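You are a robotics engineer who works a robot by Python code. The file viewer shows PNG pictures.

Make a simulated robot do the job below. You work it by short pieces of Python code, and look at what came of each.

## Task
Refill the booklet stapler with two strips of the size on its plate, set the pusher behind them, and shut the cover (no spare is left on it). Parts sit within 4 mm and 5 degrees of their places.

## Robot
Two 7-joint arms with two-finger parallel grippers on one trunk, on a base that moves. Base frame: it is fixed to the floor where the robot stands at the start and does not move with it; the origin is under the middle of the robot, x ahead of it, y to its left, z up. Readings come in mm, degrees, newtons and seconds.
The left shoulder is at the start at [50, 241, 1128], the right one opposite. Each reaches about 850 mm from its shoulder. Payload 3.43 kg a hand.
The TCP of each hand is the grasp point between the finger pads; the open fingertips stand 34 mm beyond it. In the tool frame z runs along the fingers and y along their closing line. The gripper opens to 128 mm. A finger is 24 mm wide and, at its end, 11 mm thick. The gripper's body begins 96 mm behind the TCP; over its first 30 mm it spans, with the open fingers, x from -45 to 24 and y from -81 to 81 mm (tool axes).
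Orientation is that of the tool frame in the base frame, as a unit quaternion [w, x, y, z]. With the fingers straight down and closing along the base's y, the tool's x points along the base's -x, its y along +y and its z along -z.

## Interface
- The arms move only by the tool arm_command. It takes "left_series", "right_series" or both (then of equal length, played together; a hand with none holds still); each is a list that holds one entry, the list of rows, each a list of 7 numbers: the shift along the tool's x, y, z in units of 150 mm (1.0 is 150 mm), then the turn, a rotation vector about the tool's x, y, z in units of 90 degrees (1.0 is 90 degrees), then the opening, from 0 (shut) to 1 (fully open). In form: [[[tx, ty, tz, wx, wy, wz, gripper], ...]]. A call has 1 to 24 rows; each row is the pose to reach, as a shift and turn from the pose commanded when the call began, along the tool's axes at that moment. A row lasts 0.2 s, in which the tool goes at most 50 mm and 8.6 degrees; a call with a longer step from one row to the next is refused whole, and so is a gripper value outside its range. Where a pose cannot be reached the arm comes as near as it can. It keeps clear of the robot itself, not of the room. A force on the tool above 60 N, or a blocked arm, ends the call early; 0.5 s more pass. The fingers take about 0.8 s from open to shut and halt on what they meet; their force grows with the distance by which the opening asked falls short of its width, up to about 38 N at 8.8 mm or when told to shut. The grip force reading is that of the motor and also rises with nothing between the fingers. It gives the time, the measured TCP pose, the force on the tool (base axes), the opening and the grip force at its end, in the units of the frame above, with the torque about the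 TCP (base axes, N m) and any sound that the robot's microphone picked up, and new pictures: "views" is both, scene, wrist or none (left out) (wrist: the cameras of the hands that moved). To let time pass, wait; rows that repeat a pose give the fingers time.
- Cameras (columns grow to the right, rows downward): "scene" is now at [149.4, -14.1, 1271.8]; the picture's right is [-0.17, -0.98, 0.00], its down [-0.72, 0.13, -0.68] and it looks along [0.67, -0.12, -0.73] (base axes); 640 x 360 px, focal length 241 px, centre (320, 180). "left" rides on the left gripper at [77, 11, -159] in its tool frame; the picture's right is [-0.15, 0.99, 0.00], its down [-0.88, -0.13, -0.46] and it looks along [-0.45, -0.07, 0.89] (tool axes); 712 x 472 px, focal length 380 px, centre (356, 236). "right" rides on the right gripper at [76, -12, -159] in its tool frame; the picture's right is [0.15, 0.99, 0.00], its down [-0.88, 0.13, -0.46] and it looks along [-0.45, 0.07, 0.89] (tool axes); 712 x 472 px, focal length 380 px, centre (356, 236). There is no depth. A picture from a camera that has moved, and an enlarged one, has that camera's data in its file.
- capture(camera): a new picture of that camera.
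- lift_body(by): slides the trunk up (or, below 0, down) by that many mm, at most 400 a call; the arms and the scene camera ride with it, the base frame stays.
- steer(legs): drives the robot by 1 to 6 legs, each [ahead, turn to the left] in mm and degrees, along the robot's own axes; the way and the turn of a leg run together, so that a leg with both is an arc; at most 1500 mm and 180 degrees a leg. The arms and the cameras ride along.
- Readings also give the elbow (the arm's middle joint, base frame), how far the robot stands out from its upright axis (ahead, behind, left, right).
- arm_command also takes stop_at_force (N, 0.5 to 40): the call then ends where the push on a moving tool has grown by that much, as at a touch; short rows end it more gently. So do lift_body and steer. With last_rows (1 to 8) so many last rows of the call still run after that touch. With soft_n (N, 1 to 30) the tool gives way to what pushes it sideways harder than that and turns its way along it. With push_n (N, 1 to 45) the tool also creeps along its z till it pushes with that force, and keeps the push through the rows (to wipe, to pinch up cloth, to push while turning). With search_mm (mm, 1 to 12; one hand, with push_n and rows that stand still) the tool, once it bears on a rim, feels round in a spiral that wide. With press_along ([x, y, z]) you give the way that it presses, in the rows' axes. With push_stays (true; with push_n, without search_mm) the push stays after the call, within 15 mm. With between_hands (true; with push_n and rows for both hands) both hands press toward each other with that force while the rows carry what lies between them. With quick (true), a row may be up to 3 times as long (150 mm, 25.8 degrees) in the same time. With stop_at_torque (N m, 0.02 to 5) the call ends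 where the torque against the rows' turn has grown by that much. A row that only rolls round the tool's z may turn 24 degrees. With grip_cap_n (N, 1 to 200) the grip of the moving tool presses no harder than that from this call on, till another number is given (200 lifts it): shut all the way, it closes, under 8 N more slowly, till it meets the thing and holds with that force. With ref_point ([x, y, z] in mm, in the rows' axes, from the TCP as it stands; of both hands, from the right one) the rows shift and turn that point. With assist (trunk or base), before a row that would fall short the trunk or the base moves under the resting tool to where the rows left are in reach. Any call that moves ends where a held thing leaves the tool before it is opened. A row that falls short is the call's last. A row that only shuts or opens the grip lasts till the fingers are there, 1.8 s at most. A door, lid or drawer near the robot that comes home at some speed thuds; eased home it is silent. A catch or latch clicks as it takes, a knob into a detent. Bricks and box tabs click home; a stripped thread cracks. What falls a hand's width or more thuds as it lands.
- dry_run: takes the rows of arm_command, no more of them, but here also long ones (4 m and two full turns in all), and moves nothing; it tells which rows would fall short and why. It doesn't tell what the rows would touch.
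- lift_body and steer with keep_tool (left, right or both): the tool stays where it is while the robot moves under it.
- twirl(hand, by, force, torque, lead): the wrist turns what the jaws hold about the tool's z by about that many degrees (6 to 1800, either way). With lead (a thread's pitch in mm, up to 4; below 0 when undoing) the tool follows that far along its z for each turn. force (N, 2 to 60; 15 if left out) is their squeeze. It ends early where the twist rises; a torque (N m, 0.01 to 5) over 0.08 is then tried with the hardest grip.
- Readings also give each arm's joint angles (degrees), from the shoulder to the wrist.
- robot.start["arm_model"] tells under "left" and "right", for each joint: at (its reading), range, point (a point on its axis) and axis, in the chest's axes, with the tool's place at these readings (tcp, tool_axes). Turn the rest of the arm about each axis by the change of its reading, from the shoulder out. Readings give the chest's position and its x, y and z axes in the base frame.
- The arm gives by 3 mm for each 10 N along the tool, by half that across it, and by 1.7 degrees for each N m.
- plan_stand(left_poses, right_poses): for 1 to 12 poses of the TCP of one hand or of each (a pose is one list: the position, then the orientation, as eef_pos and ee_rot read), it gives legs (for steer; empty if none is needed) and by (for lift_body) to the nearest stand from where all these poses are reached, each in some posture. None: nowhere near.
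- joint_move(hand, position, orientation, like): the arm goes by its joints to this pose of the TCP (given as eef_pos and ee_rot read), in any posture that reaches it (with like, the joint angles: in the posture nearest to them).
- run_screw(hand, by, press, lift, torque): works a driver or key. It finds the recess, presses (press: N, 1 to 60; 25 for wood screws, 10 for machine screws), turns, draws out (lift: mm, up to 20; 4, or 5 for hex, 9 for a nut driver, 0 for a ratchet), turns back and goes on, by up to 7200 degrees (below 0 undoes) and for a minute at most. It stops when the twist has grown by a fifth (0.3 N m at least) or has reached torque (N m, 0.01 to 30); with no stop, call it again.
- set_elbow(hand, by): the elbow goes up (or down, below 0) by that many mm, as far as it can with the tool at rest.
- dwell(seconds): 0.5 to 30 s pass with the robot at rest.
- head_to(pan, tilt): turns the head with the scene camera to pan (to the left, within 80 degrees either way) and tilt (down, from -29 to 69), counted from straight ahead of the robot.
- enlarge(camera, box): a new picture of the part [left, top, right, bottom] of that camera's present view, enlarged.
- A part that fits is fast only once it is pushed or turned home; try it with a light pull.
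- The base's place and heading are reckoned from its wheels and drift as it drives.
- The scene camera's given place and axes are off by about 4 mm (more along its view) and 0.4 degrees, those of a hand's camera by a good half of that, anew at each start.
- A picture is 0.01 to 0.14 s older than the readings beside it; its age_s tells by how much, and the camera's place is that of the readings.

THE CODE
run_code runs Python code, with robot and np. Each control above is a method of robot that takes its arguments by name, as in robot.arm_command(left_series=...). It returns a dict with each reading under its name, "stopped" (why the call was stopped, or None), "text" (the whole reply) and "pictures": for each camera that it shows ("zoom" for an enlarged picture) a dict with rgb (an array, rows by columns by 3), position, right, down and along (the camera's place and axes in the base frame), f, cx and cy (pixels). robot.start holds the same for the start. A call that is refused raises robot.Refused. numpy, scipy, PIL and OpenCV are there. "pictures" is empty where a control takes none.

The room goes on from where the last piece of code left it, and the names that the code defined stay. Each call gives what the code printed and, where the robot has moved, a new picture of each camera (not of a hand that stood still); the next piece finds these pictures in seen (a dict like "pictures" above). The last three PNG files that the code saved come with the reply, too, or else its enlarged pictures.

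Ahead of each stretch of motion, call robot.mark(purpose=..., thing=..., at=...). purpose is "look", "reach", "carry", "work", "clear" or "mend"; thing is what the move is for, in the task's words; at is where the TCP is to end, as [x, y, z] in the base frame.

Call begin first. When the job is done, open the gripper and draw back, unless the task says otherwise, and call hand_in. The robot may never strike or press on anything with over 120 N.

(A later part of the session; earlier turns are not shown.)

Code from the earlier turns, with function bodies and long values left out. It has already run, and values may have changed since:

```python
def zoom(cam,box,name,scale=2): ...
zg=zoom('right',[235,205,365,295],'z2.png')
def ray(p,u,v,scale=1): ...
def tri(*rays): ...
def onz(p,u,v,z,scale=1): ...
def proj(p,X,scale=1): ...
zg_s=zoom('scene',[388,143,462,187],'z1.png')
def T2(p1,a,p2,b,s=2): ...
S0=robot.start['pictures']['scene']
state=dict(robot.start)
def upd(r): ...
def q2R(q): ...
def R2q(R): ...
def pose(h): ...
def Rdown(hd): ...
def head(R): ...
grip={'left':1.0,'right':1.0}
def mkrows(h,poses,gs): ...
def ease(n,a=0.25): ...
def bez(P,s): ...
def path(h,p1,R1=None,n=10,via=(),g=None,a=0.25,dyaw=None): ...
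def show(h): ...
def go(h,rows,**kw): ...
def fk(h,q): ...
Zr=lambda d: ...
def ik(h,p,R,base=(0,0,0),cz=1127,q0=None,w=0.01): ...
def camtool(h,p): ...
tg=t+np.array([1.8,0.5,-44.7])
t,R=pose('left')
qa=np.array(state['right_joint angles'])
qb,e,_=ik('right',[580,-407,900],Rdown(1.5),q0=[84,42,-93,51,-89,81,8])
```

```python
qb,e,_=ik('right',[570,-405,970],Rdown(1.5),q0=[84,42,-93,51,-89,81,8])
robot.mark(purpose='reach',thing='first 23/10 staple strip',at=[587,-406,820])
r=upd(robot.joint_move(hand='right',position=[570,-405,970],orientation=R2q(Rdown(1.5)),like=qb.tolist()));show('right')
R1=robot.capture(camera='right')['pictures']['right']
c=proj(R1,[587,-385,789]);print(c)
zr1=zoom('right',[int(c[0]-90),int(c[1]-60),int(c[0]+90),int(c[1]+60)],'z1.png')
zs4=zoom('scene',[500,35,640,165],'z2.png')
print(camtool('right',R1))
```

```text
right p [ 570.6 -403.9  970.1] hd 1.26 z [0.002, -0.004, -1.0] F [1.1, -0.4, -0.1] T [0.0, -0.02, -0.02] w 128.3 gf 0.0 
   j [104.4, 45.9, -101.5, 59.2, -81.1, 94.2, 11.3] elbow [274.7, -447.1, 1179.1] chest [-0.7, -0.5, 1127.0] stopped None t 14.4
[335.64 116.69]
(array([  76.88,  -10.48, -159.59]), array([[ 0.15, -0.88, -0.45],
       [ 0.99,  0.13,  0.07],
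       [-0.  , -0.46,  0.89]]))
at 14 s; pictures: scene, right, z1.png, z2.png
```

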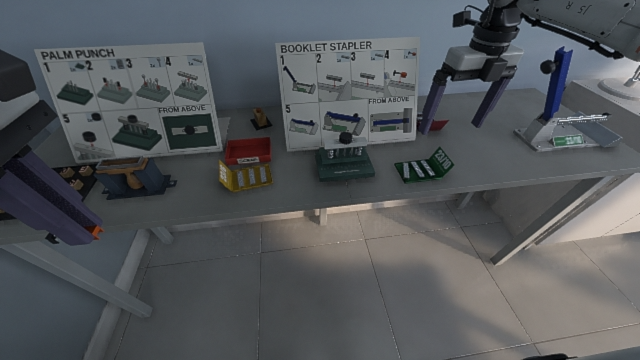

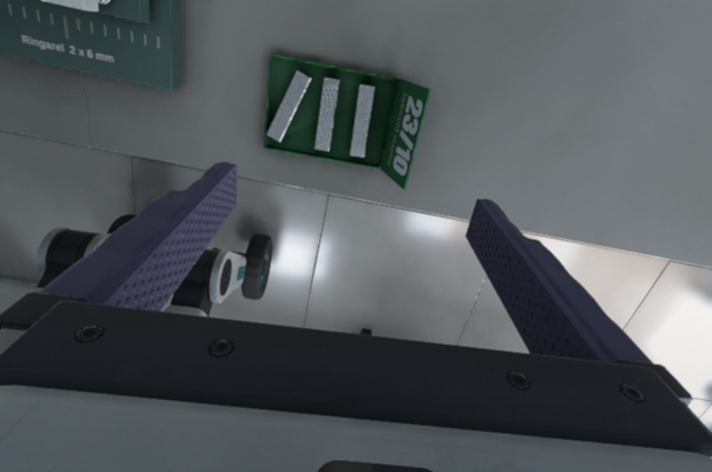

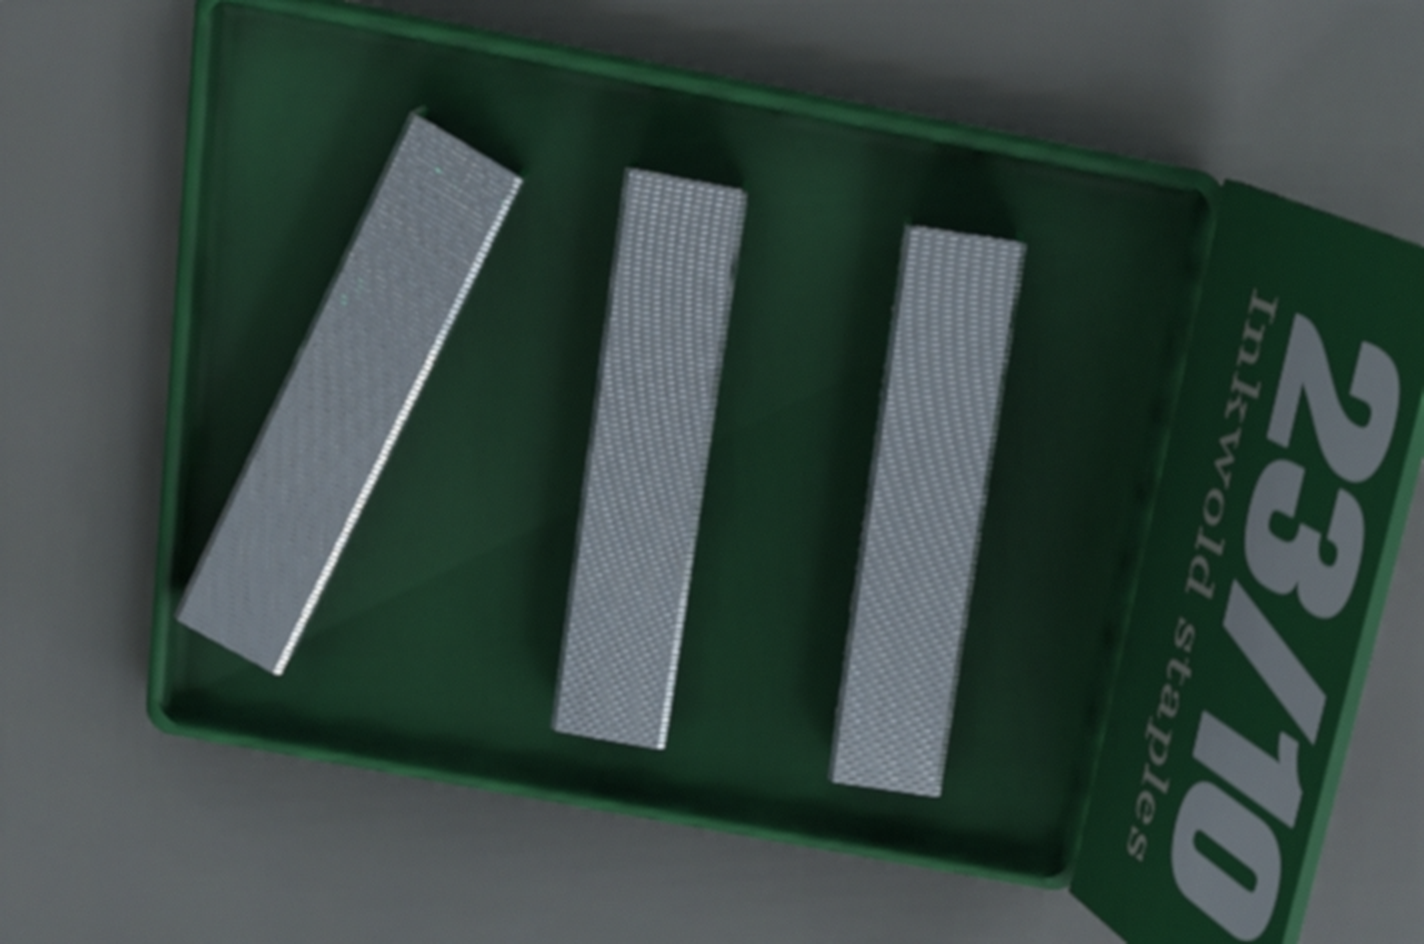

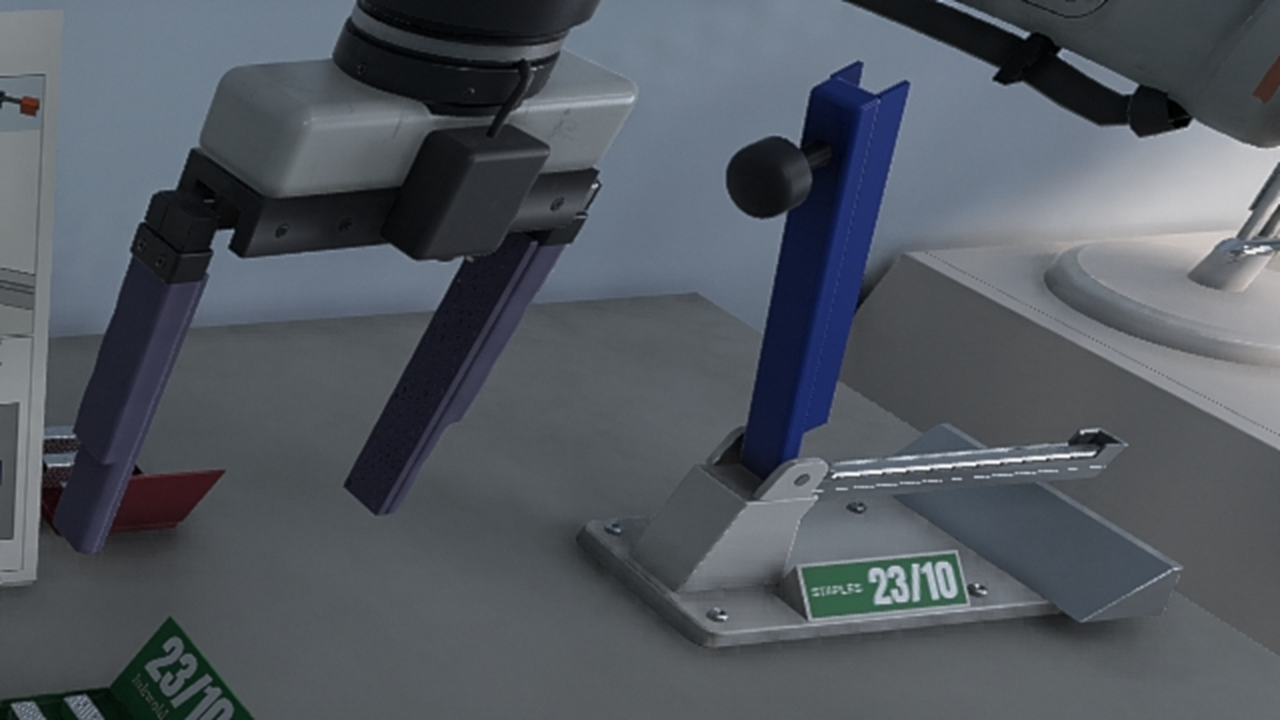

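```python
SA=[((519,282),(803,520),(940,797)),((612,290),(737,531),(830,781)),((595,671),(567,296),(905,225)),((503,662),(630,286),(1026,242))]
SB=[((758,313),(628,542),(665,750)),((851,324),(560,551),(552,729)),((806,700),(411,313),(626,167)),((716,689),(474,305),(747,190))]
SC=[((1082,361),(385,571),(280,676)),((1164,402),(308,559),(176,618)),((964,729),(288,322),(413,112)),((884,692),(360,330),(523,178))]
for S in (SA,SB,SC):
    for a,b,c in S: print(T2(zg,a,zr1,c),T2(zg_s,b,zr1,c))
    print()
print('tips',T2(zs4,(345,486),{**R1,'f':760,'cx':712,'cy':472},(477*2,200*2)),pose('right')[0]+pose('right')[1]@[12,64,34])
sc=[onz(zs4,*a,790,2) for a in [(718,612),(615,526),(858,506),(980,588)]];print(sc)
c0=(sc[0]+sc[1])/2;c1=(sc[2]+sc[3])/2;ax=(c1-c0)/np.linalg.norm(c1-c0);nn=np.array([-ax[1],ax[0],0]);print(c0,c1,np.degrees(np.arctan2(ax[1],ax[0])))
def onplane(p,u,v,c,n,s=2):
    o,d=ray(p,u,v,s);return o+d*((c-o)@n)/(d@n)
for nm,uv,off in [('knob',(768,177),0),('covertop near',(908,82),-13),('covertop far',(861,63),13),('top out near',(868,103),-13),('hinge',(802,480),-20),('railend',(1092,448),0),('railstart',(835,470),0)]:
    print(nm,onplane(zs4,*uv,c0+nn*off,nn))
za=zoom('scene',[548,104,618,134],'z1.png')
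zb=zoom('scene',[312,72,392,104],'z2.png',3)
```

```text
(array([ 555.39, -415.38,  786.97]), array([0.4, 0.4])) (array([ 557.12, -414.23,  790.  ]), array([1.6, 1.6]))
(array([ 554.96, -402.74,  786.59]), array([0.1, 0.1])) (array([ 556.7 , -401.61,  790.  ]), array([1.4, 1.4]))
(array([ 615.81, -400.91,  786.1 ]), array([0.1, 0.1])) (array([ 616.92, -399.82,  790.07]), array([1.3, 1.3]))
(array([ 616.33, -413.96,  785.94]), array([0.2, 0.2])) (array([ 617.54, -412.63,  789.9 ]), array([1.5, 1.5]))

(array([ 555.41, -383.18,  786.79]), array([0.3, 0.3])) (array([ 557.24, -382.21,  790.11]), array([1.6, 1.6]))
(array([ 555.48, -370.32,  786.38]), array([0.1, 0.1])) (array([ 557.29, -369.46,  790.23]), array([1.3, 1.3]))
(array([ 616.42, -370.82,  785.88]), array([0.1, 0.1])) (array([ 617.52, -370.01,  790.08]), array([1.2, 1.2]))
(array([ 616.37, -383.72,  785.98]), array([0., 0.])) (array([ 617.63, -382.59,  789.83]), array([1.5, 1.5]))

(array([ 556.36, -338.87,  786.6 ]), array([0., 0.])) (array([ 558.07, -338.35,  790.07]), array([1.3, 1.3]))
(array([ 560.95, -326.91,  786.72]), array([0.1, 0.1])) (array([ 562.66, -326.44,  790.42]), array([1.3, 1.3]))
(array([ 617.94, -348.04,  785.97]), array([0.2, 0.2])) (array([ 619.08, -347.34,  790.01]), array([1.3, 1.3]))
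(array([ 613.49, -360.07,  785.82]), array([0., 0.])) (array([ 614.76, -359.28,  790.06]), array([1.4, 1.4]))

tips (array([ 579.97, -386.39,  972.28]), array([53.5, 53.5])) [ 584.07 -467.76  936.38]
[array([ 620.72, -799.4 ,  790.  ]), array([ 704.97, -802.71,  790.  ]), array([ 697.28, -967.68,  790.  ]), array([ 613.46, -966.91,  790.  ])]
[ 662.85 -801.06  790.  ] [ 655.37 -967.3   790.  ] -92.57476201492291
knob [ 667.68 -693.5  1021.  ]
covertop near [ 653.7  -714.97 1064.81]
covertop far [ 679.59 -718.01 1063.92]
top out near [ 654.27 -702.41 1056.91]
hinge [ 642.13 -816.58  861.78]
railend [  652.74 -1025.7    852.29]
railstart [ 660.04 -863.46  851.39]
at 14 s; pictures: z1.png, z2.png
```

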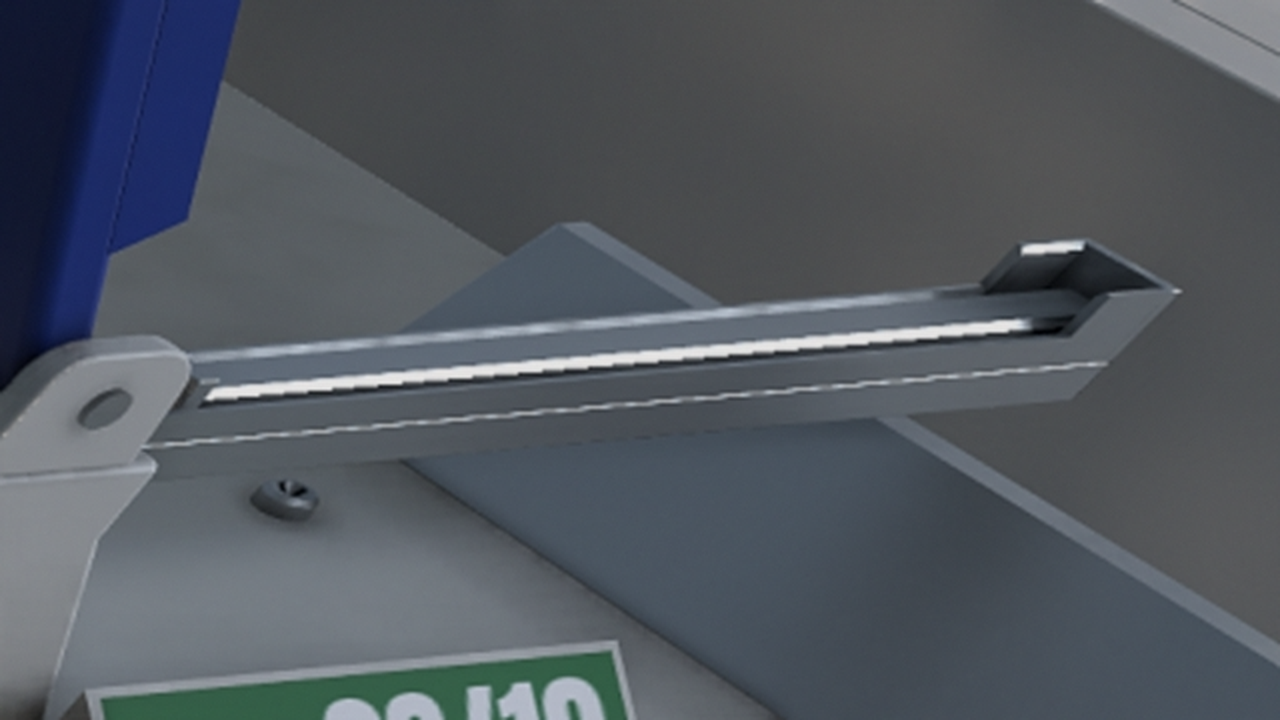

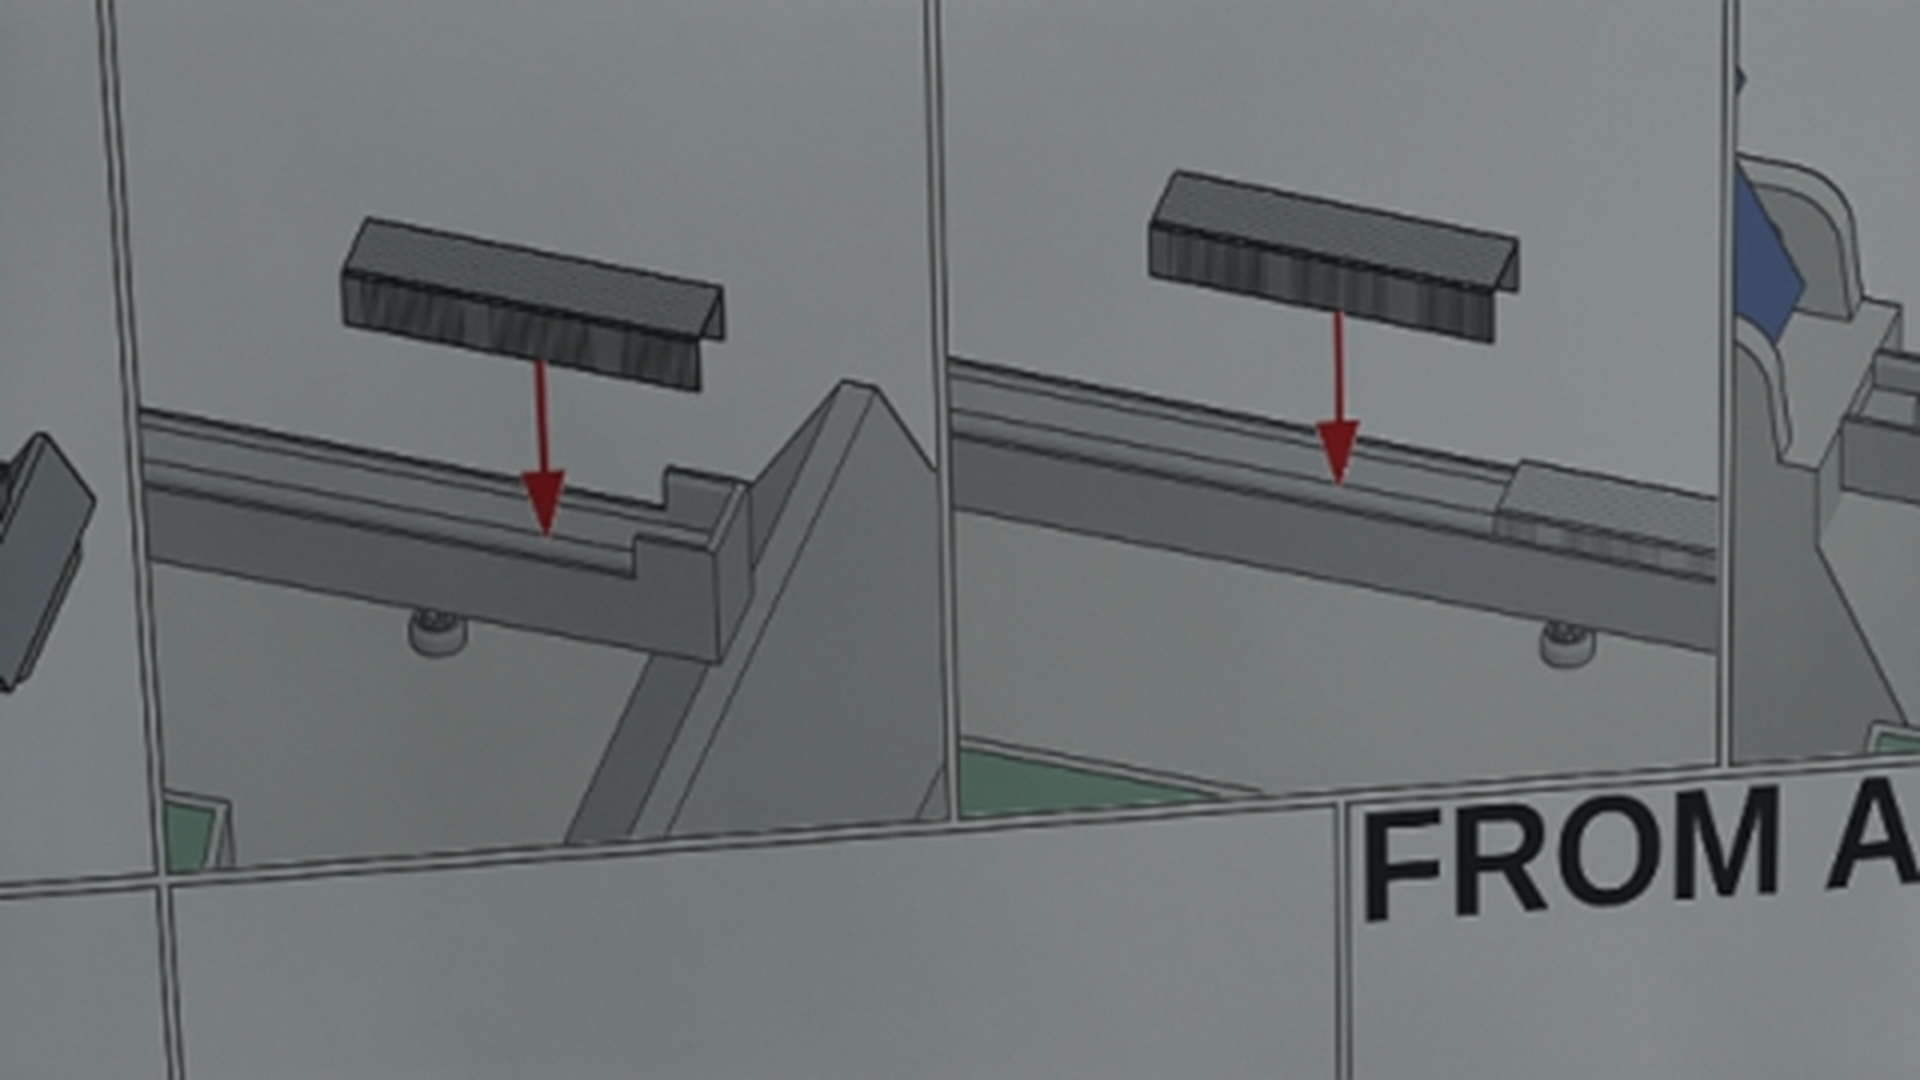

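```python
robot.mark(purpose='reach',thing='first 23/10 staple strip',at=[585,-377,818])
r=go('right',path('right',[585,-376.5,838],Rdown(-0.5),n=9,via=[[585,-376.5,900]],g=19/128),views='none',grip_cap_n=8)
zr2=zoom('right',[265,110,445,230],'z1.png')
zs5=zoom('scene',[380,135,470,187],'z2.png')
print(camtool('right',zr2))
```

```text
right p [ 584.6 -375.4  837.5] hd -0.23 z [-0.002, 0.0, -1.0] F [0.6, 0.6, 0.3] T [-0.03, 0.04, 0.0] w 97.0 gf 0.3 
   j [90.1, 41.8, -102.3, 57.3, -83.1, 80.0, 15.1] elbow [296.3, -431.9, 1125.7] chest [-0.5, -0.4, 1127.0] stopped None t 16.8
  > right joints allow a turn about the tool's z of: [160.0, -180.0]
(array([  75.84,  -10.4 , -158.15]), array([[ 0.14, -0.88, -0.45],
       [ 0.99,  0.13,  0.06],
       [ 0.01, -0.46,  0.89]]))
at 17 s; pictures: scene, right, z1.png, z2.png
```

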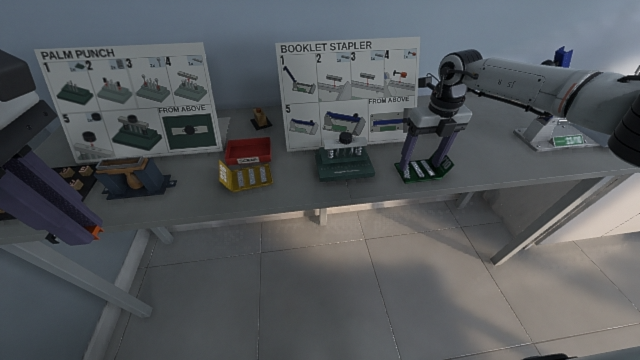

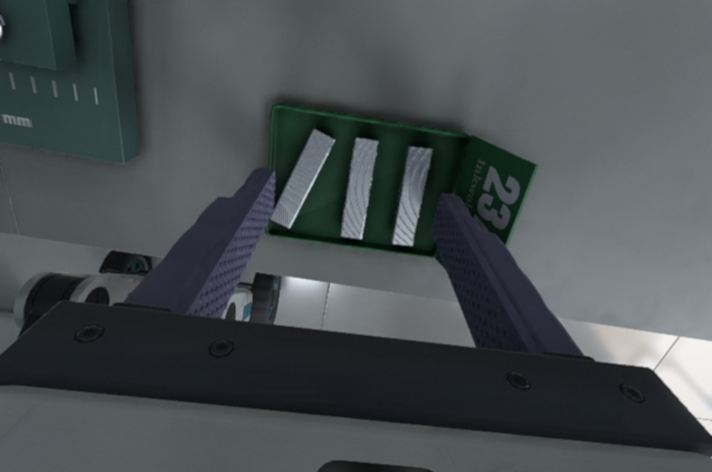

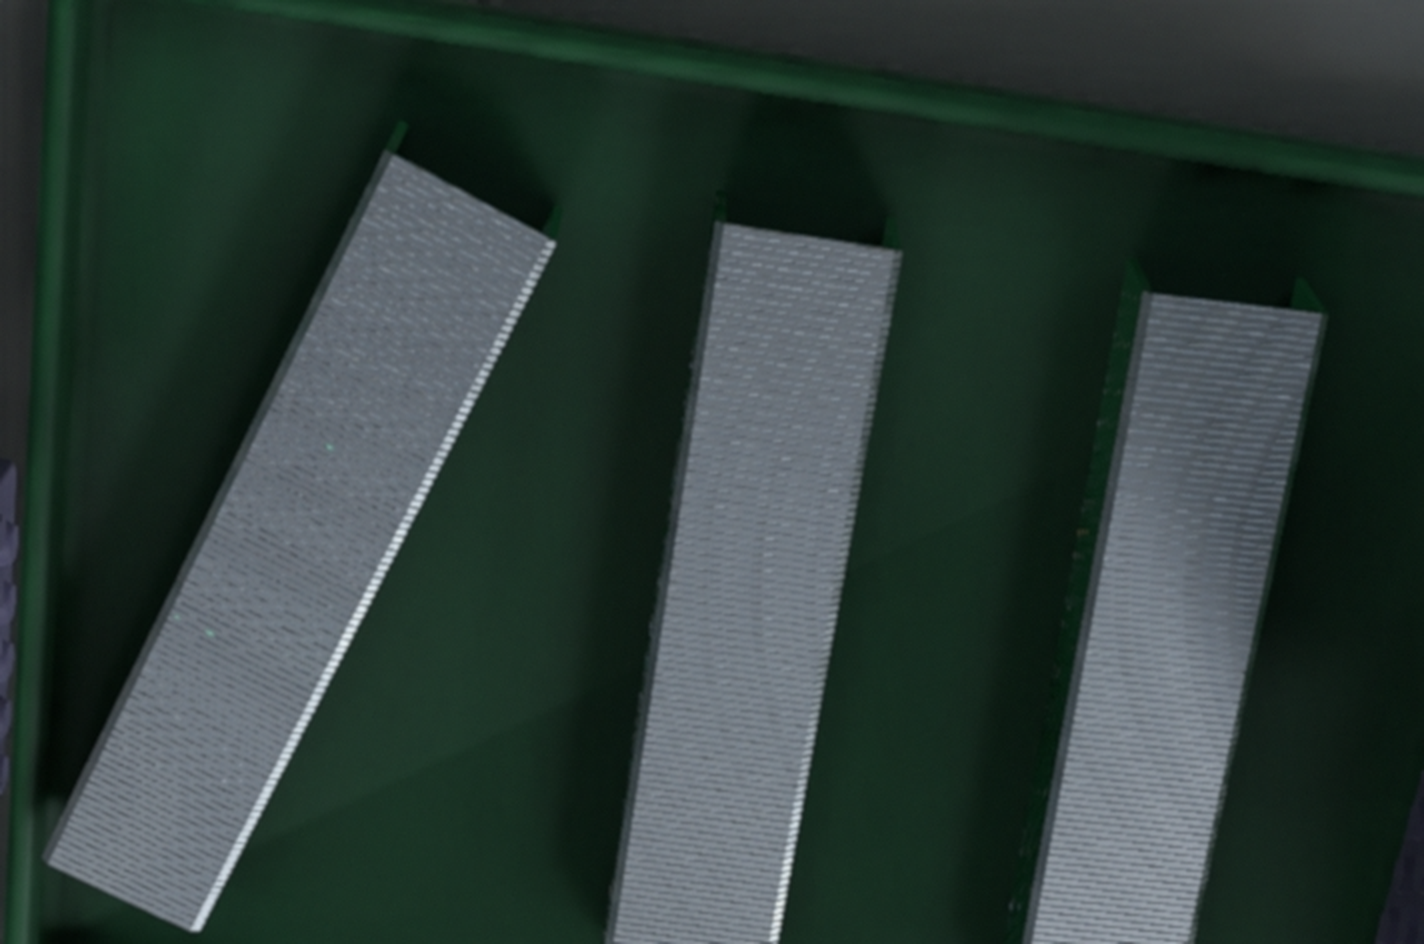

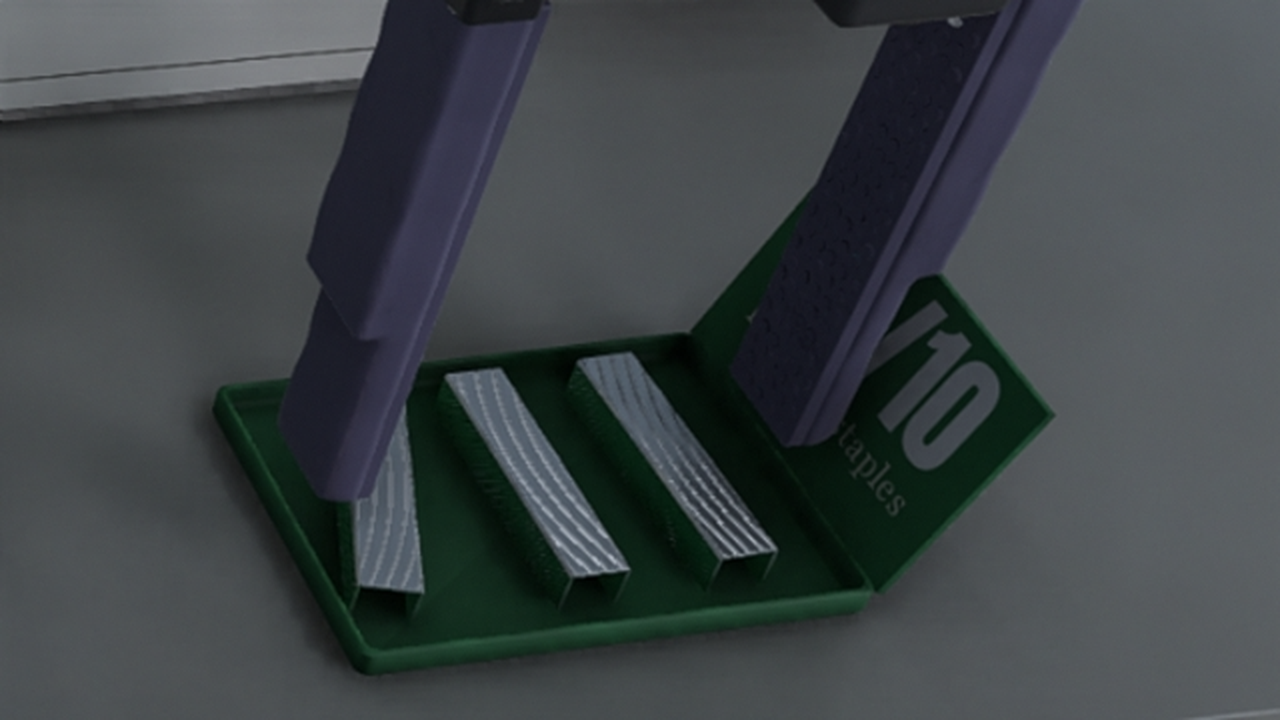

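```python
print(onz(zs5,1054,414,830,2),onz(zg_s,1131,358,830,2),onz(zs5,628,571,789,2),onz(zg_s,628,542,789,2))
rows=path('right',[585,-376.3,831],Rdown(-0.4),n=5,g=19/128)
for x in rows: x[6]=19/128
r=go('right',rows,views='none',grip_cap_n=200)
zr3=zoom('right',[265,125,445,245],'z1.png')
zs6=zoom('scene',[380,135,470,187],'z2.png')
print(camtool('right',zr3))
```

```text
[ 548.73 -450.21  830.  ] [ 548.75 -450.49  830.  ] [ 558.58 -381.05  789.  ] [ 558.92 -381.59  789.  ]
right p [ 584.3 -377.7  829.8] hd -0.34 z [-0.004, 0.006, -1.0] F [-0.3, 0.6, 0.3] T [0.02, 0.04, 0.03] w 18.9 gf 0.0 
   j [89.4, 41.7, -102.2, 56.6, -83.0, 79.4, 14.5] elbow [293.2, -432.2, 1122.4] chest [-0.6, -0.5, 1127.0] stopped None t 20.6
  > right joints allow a turn about the tool's z of: [160.0, -180.0]
(array([  75.99,  -11.93, -162.04]), array([[ 0.15, -0.88, -0.45],
       [ 0.99,  0.13,  0.07],
       [-0.  , -0.46,  0.89]]))
at 21 s; pictures: scene, right, z1.png, z2.png
```

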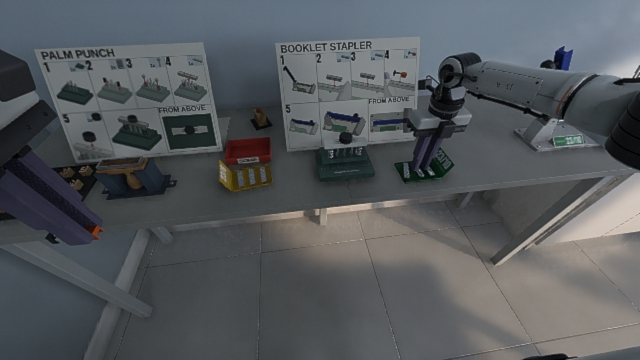

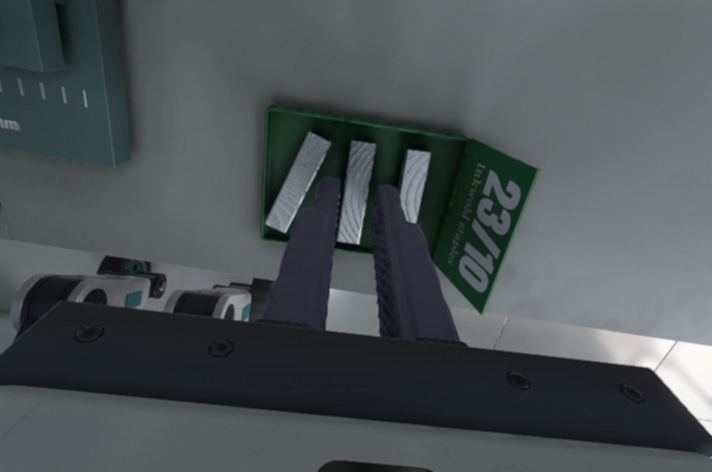

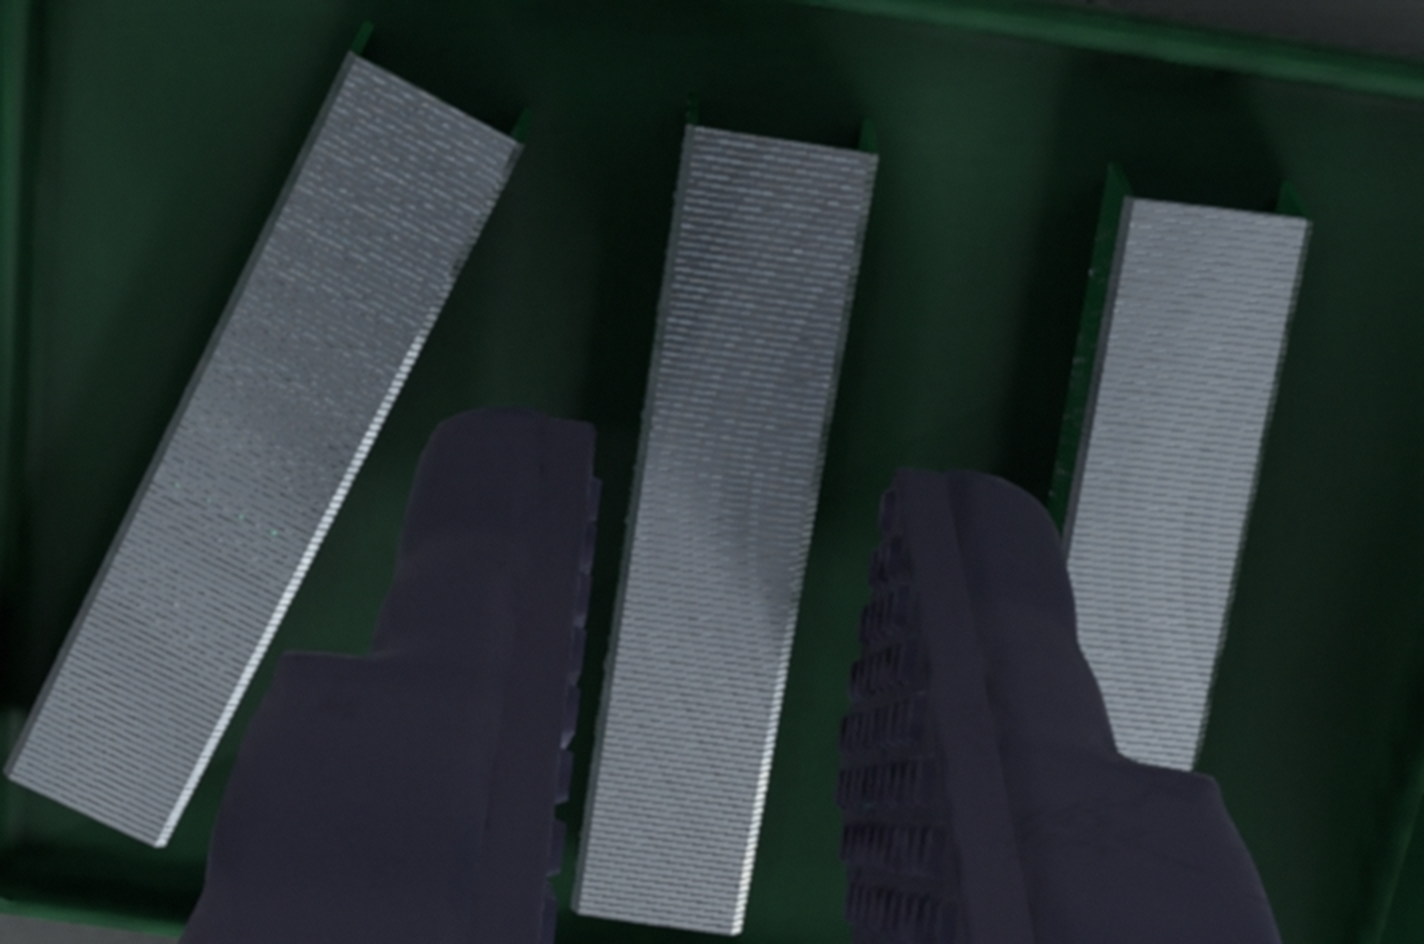

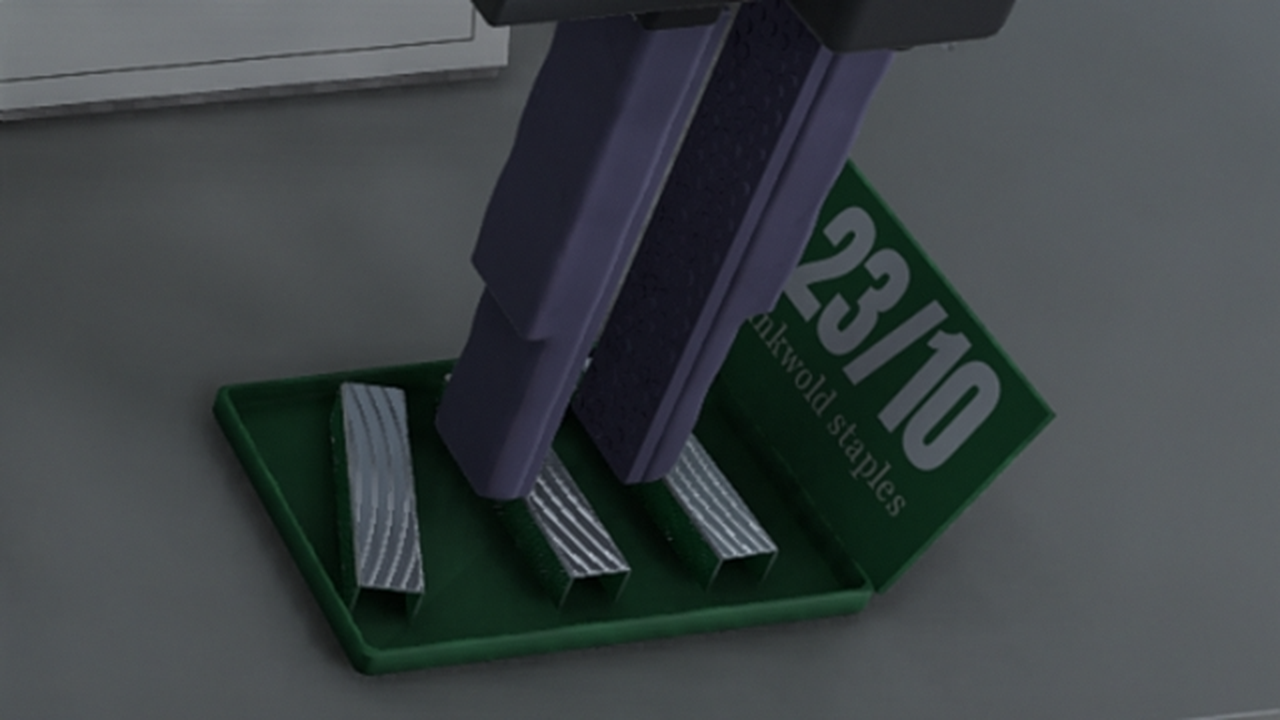

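```python
for p,a,b in [(zr1,(626,167),(747,190)),(zr2,(715,221),(903,251)),(zr3,(685,123),(879,155))]:
    print(onz(p,*a,789,2),onz(p,*b,789,2),p['position'])
print('tip',T2(zr3,(896,467),zs6,(573,407)))
print('tip L on same z')
x=T2(zr3,(896,467),zs6,(573,407))[0];print(onz(zr3,595,423,x[2],2))
for a,b in [((741,936),(628,542)),((571,911),(560,551)),((685,123),(411,313)),((879,155),(474,305))]: print(T2(zr3,a,zg_s,b))
print(T2(zr3,(741,936),zs6,(628,571)),T2(zr3,(571,911),zs6,(571,579)))
print('leg',T2(zr3,(1110,163),zs6,(568,387)),T2(zr3,(1127,196),zs6,(578,360)))
```

```text
[ 616.71 -370.9   789.  ] [ 616.64 -383.82  789.  ] [ 646.9 -391.1 1129.8]
[ 614.05 -370.32  789.  ] [ 613.86 -383.42  789.  ] [ 660.8 -365.3  995.5]
[ 613.27 -370.69  789.  ] [ 613.01 -384.01  789.  ] [ 661.  -367.2  991.6]
tip (array([ 595.68, -386.17,  799.02]), array([1.9, 1.9]))
tip L on same z
[ 594.84 -367.27  799.02]
(array([ 555.34, -381.19,  792.76]), array([2.3, 2.3]))
(array([ 555.37, -368.54,  792.69]), array([1.9, 1.9]))
(array([ 615.12, -369.02,  792.55]), array([1.9, 1.9]))
(array([ 615.12, -381.62,  792.56]), array([2.4, 2.4]))
(array([ 555.28, -381.07,  792.47]), array([2.4, 2.4])) (array([ 555.25, -368.46,  792.34]), array([2., 2.]))
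leg (array([ 614.76, -398.64,  785.21]), array([1.8, 1.8])) (array([ 614.69, -398.68,  793.08]), array([2.1, 2.1]))
at 21 s; pictures: none, as the robot has not moved
```

```python
def rel(h,d,w=(0,0,0),n=3,g=None,a=0.3):
    g=grip[h] if g is None else g
    return [[*(np.array(d,float)*s/150).tolist(),*(np.array(w,float)*s/90).tolist(),float(g)] for s in ease(n,a)]
r=go('right',rel('right',[0.5,0,11.1],n=4),views='none',stop_at_force=6)
zr4=zoom('right',[265,130,445,250],'z1.png')
zs7=zoom('scene',[388,143,462,187],'z2.png')
print(zr4['position'])
```

```text
right p [ 584.9 -378.7  819.4] hd -0.34 z [-0.004, 0.006, -1.0] F [-0.5, 0.2, 0.6] T [0.0, -0.01, 0.02] w 18.9 gf 0.0 
   j [88.2, 41.3, -102.2, 55.8, -83.2, 78.3, 14.2] elbow [294.7, -430.1, 1115.9] chest [-0.6, -0.5, 1127.0] stopped None t 21.8
  > right joints allow a turn about the tool's z of: [160.0, -180.0]
[ 662.  -367.5  979.3]
at 22 s; pictures: scene, right, z1.png, z2.png
```

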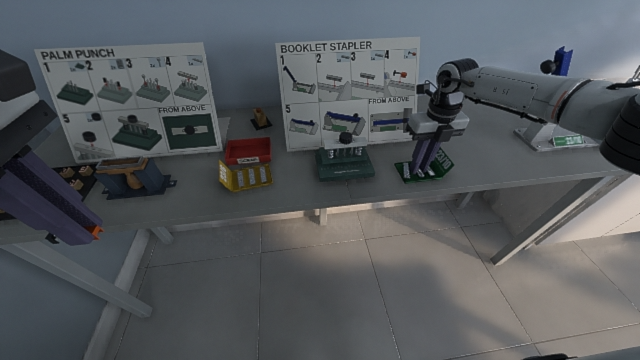

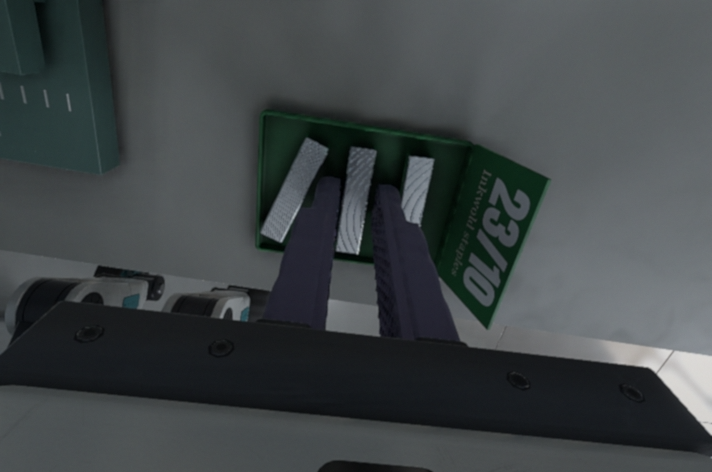

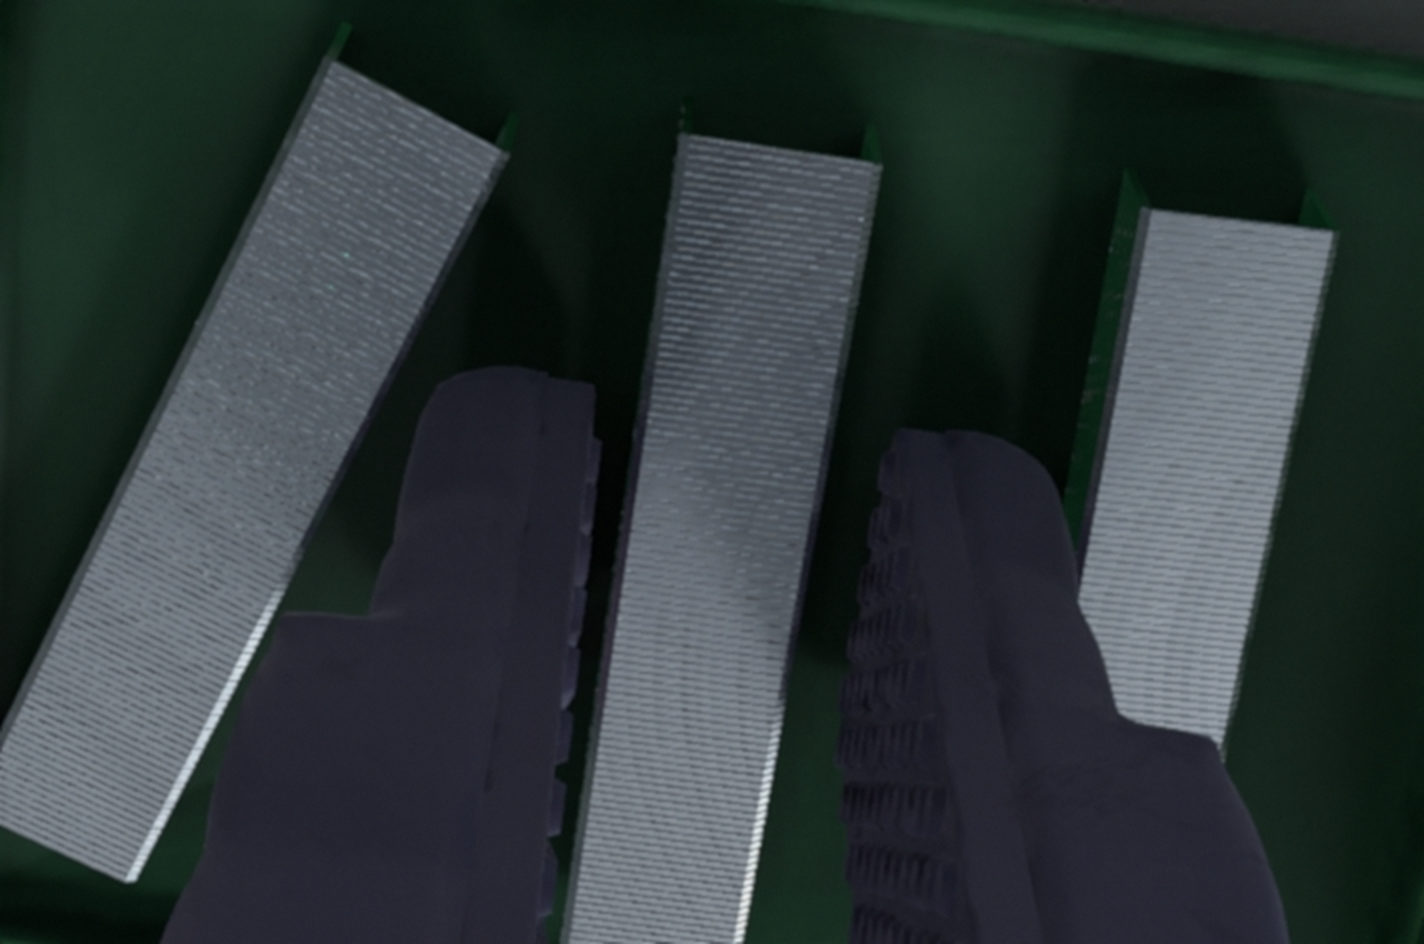

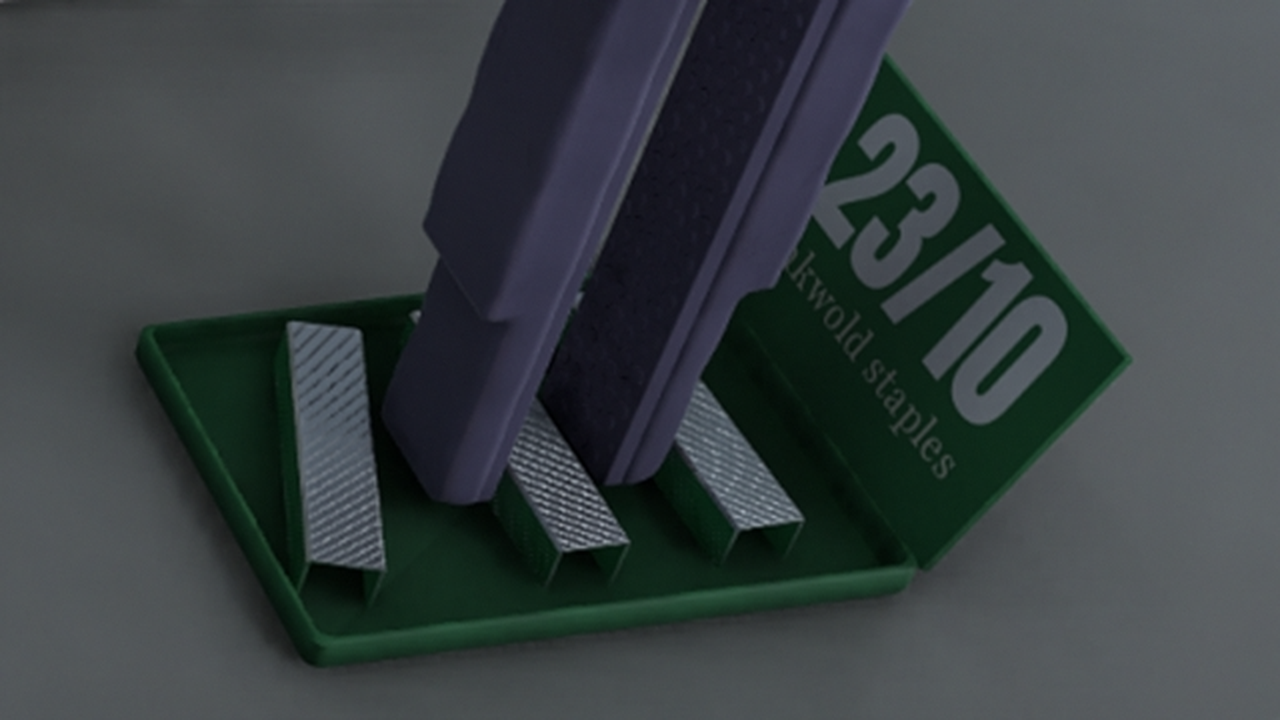

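```python
e1=onz(zs7,628,542,790,2);print(e1)
tipR=onplane(zs7,605,485,e1+[0,-4.3,0],np.array([0,1.,0]));print(tipR, 'depth',790-tipR[2])
print('leg',onplane(zs7,608,584,e1,np.array([1.,0,0])))
if 3.5<790-tipR[2]<6:
    r=go('right',[[0,0,0,0,0,0,0.0]],grip_cap_n=8,views='none')
    zr5=zoom('right',[265,138,445,258],'z1.png')
    zs8=zoom('scene',[388,143,462,187],'z2.png')
```

```text
[ 558.12 -380.9   790.  ]
[ 573.66 -385.2   787.6 ] depth 2.398804346677025
leg [ 558.12 -380.71  779.67]
at 22 s; pictures: none, as the robot has not moved
```

```python
Y=np.array([0,1.,0])
for dy in (4.3,4.8,5.3):
    print(dy,onplane(zs6,626,482,e1+[0,-dy,0],Y),onplane(zs6,573,407,e1+[0,-dy,0],Y),onplane(zs7,605,485,e1+[0,-dy,0],Y))
print(onz(zs7,474,305,790,2))
# hand camera, in tool frame
CT={'right':(np.array([76.2,-11.3,-159.3]),np.array([[0.1476,-0.8807,-0.4502],[0.989,0.131,0.068],[-0.001,-0.4552,0.8904]])),
    'left':(np.array([77.2,11.5,-159.6]),np.array([[-0.1466,-0.880,-0.452],[0.9892,-0.130,-0.0676],[0.0007,-0.457,0.8895]]))}
def tc(h,p):
    o,M=CT[h];return {**p,'position':o,'right':M[:,0],'down':M[:,1],'along':M[:,2]}
p=tc('right',zr4)
print('tips',onz(p,594,383,34,2),onz(p,896,428,34,2))
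for z in (29,30,31,32):
    print(z,onz(p,677,132,z,2),onz(p,883,164,z,2),onz(p,749,940,z,2),onz(p,1338,232,z,2),onz(p,134,884,z,2),onz(p,510,154,z,2),np.linalg.norm(onz(p,134,884,z,2)-onz(p,510,154,z,2)))
p=tc('right',zr3)
for z in (40,41,42,43):
    print(z,onz(p,879,155,z,2),onz(p,741,936,z,2),np.linalg.norm(onz(p,163,848,z,2)-onz(p,524,144,z,2)))
```

```text
4.3 [ 574.13 -385.2   798.37] [ 597.3  -385.2   797.73] [ 573.66 -385.2   787.6 ]
4.8 [ 574.7  -385.7   797.73] [ 597.91 -385.7   797.09] [ 574.23 -385.7   786.95]
5.3 [ 575.28 -386.2   797.1 ] [ 598.51 -386.2   796.46] [ 574.8 -386.2  786.3]
[ 618.4  -381.26  790.  ]
tips [10.98 -9.96 34.  ] [10.84 10.73 34.  ]
29 [29.83 -6.94 29.  ] [29.74  6.28 29.  ] [-27.2    6.43  29.  ] [29.71 35.91 29.  ] [-29.13 -37.66  29.  ] [ 26.89 -17.21  29.  ] 59.63634274907921
30 [29.59 -6.92 30.  ] [29.5   6.37 30.  ] [-27.75   6.52  30.  ] [29.47 36.16 30.  ] [-29.69 -37.8   30.  ] [ 26.63 -17.24  30.  ] 59.95305195114549
31 [29.34 -6.89 31.  ] [29.25  6.47 31.  ] [-28.3    6.62  31.  ] [29.22 36.41 31.  ] [-30.25 -37.94  31.  ] [ 26.37 -17.27  31.  ] 60.26976115321177
32 [29.09 -6.87 32.  ] [29.    6.56 32.  ] [-28.84   6.71  32.  ] [28.97 36.66 32.  ] [-30.81 -38.08  32.  ] [ 26.1 -17.3  32. ] 60.58647035527803
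40 [30.19  6.48 40.  ] [-29.61   6.3   40.  ] 59.62686607983674
41 [29.96  6.57 41.  ] [-30.14   6.38  41.  ] 59.926047545365286
42 [29.73  6.66 42.  ] [-30.67   6.47  42.  ] 60.225229010893806
43 [29.5   6.75 43.  ] [-31.21   6.56  43.  ] 60.524410476422354
at 22 s; pictures: none, as the robot has not moved
```

```python
d=[0,-0.5/150,1.3/150]
r=go('right',[[*d,0,0,0,grip['right']],[*d,0,0,0,0.0]],grip_cap_n=8,views='none')
zr5=zoom('right',[265,138,445,258],'z1.png')
zs8=zoom('scene',[388,143,462,187],'z2.png')
```

```text
right p [ 584.3 -377.1  820.4] hd -0.34 z [-0.004, 0.006, -1.0] F [-0.3, -0.1, -0.3] T [-0.02, -0.02, -0.02] w 12.6 gf 10.8 
   j [88.0, 41.2, -102.2, 55.7, -83.2, 78.2, 14.1] elbow [296.2, -431.0, 1113.9] chest [-0.6, -0.5, 1127.0] stopped None t 22.9
  > right joints allow a turn about the tool's z of: [160.0, -180.0]
at 23 s; pictures: scene, right, z1.png, z2.png
```

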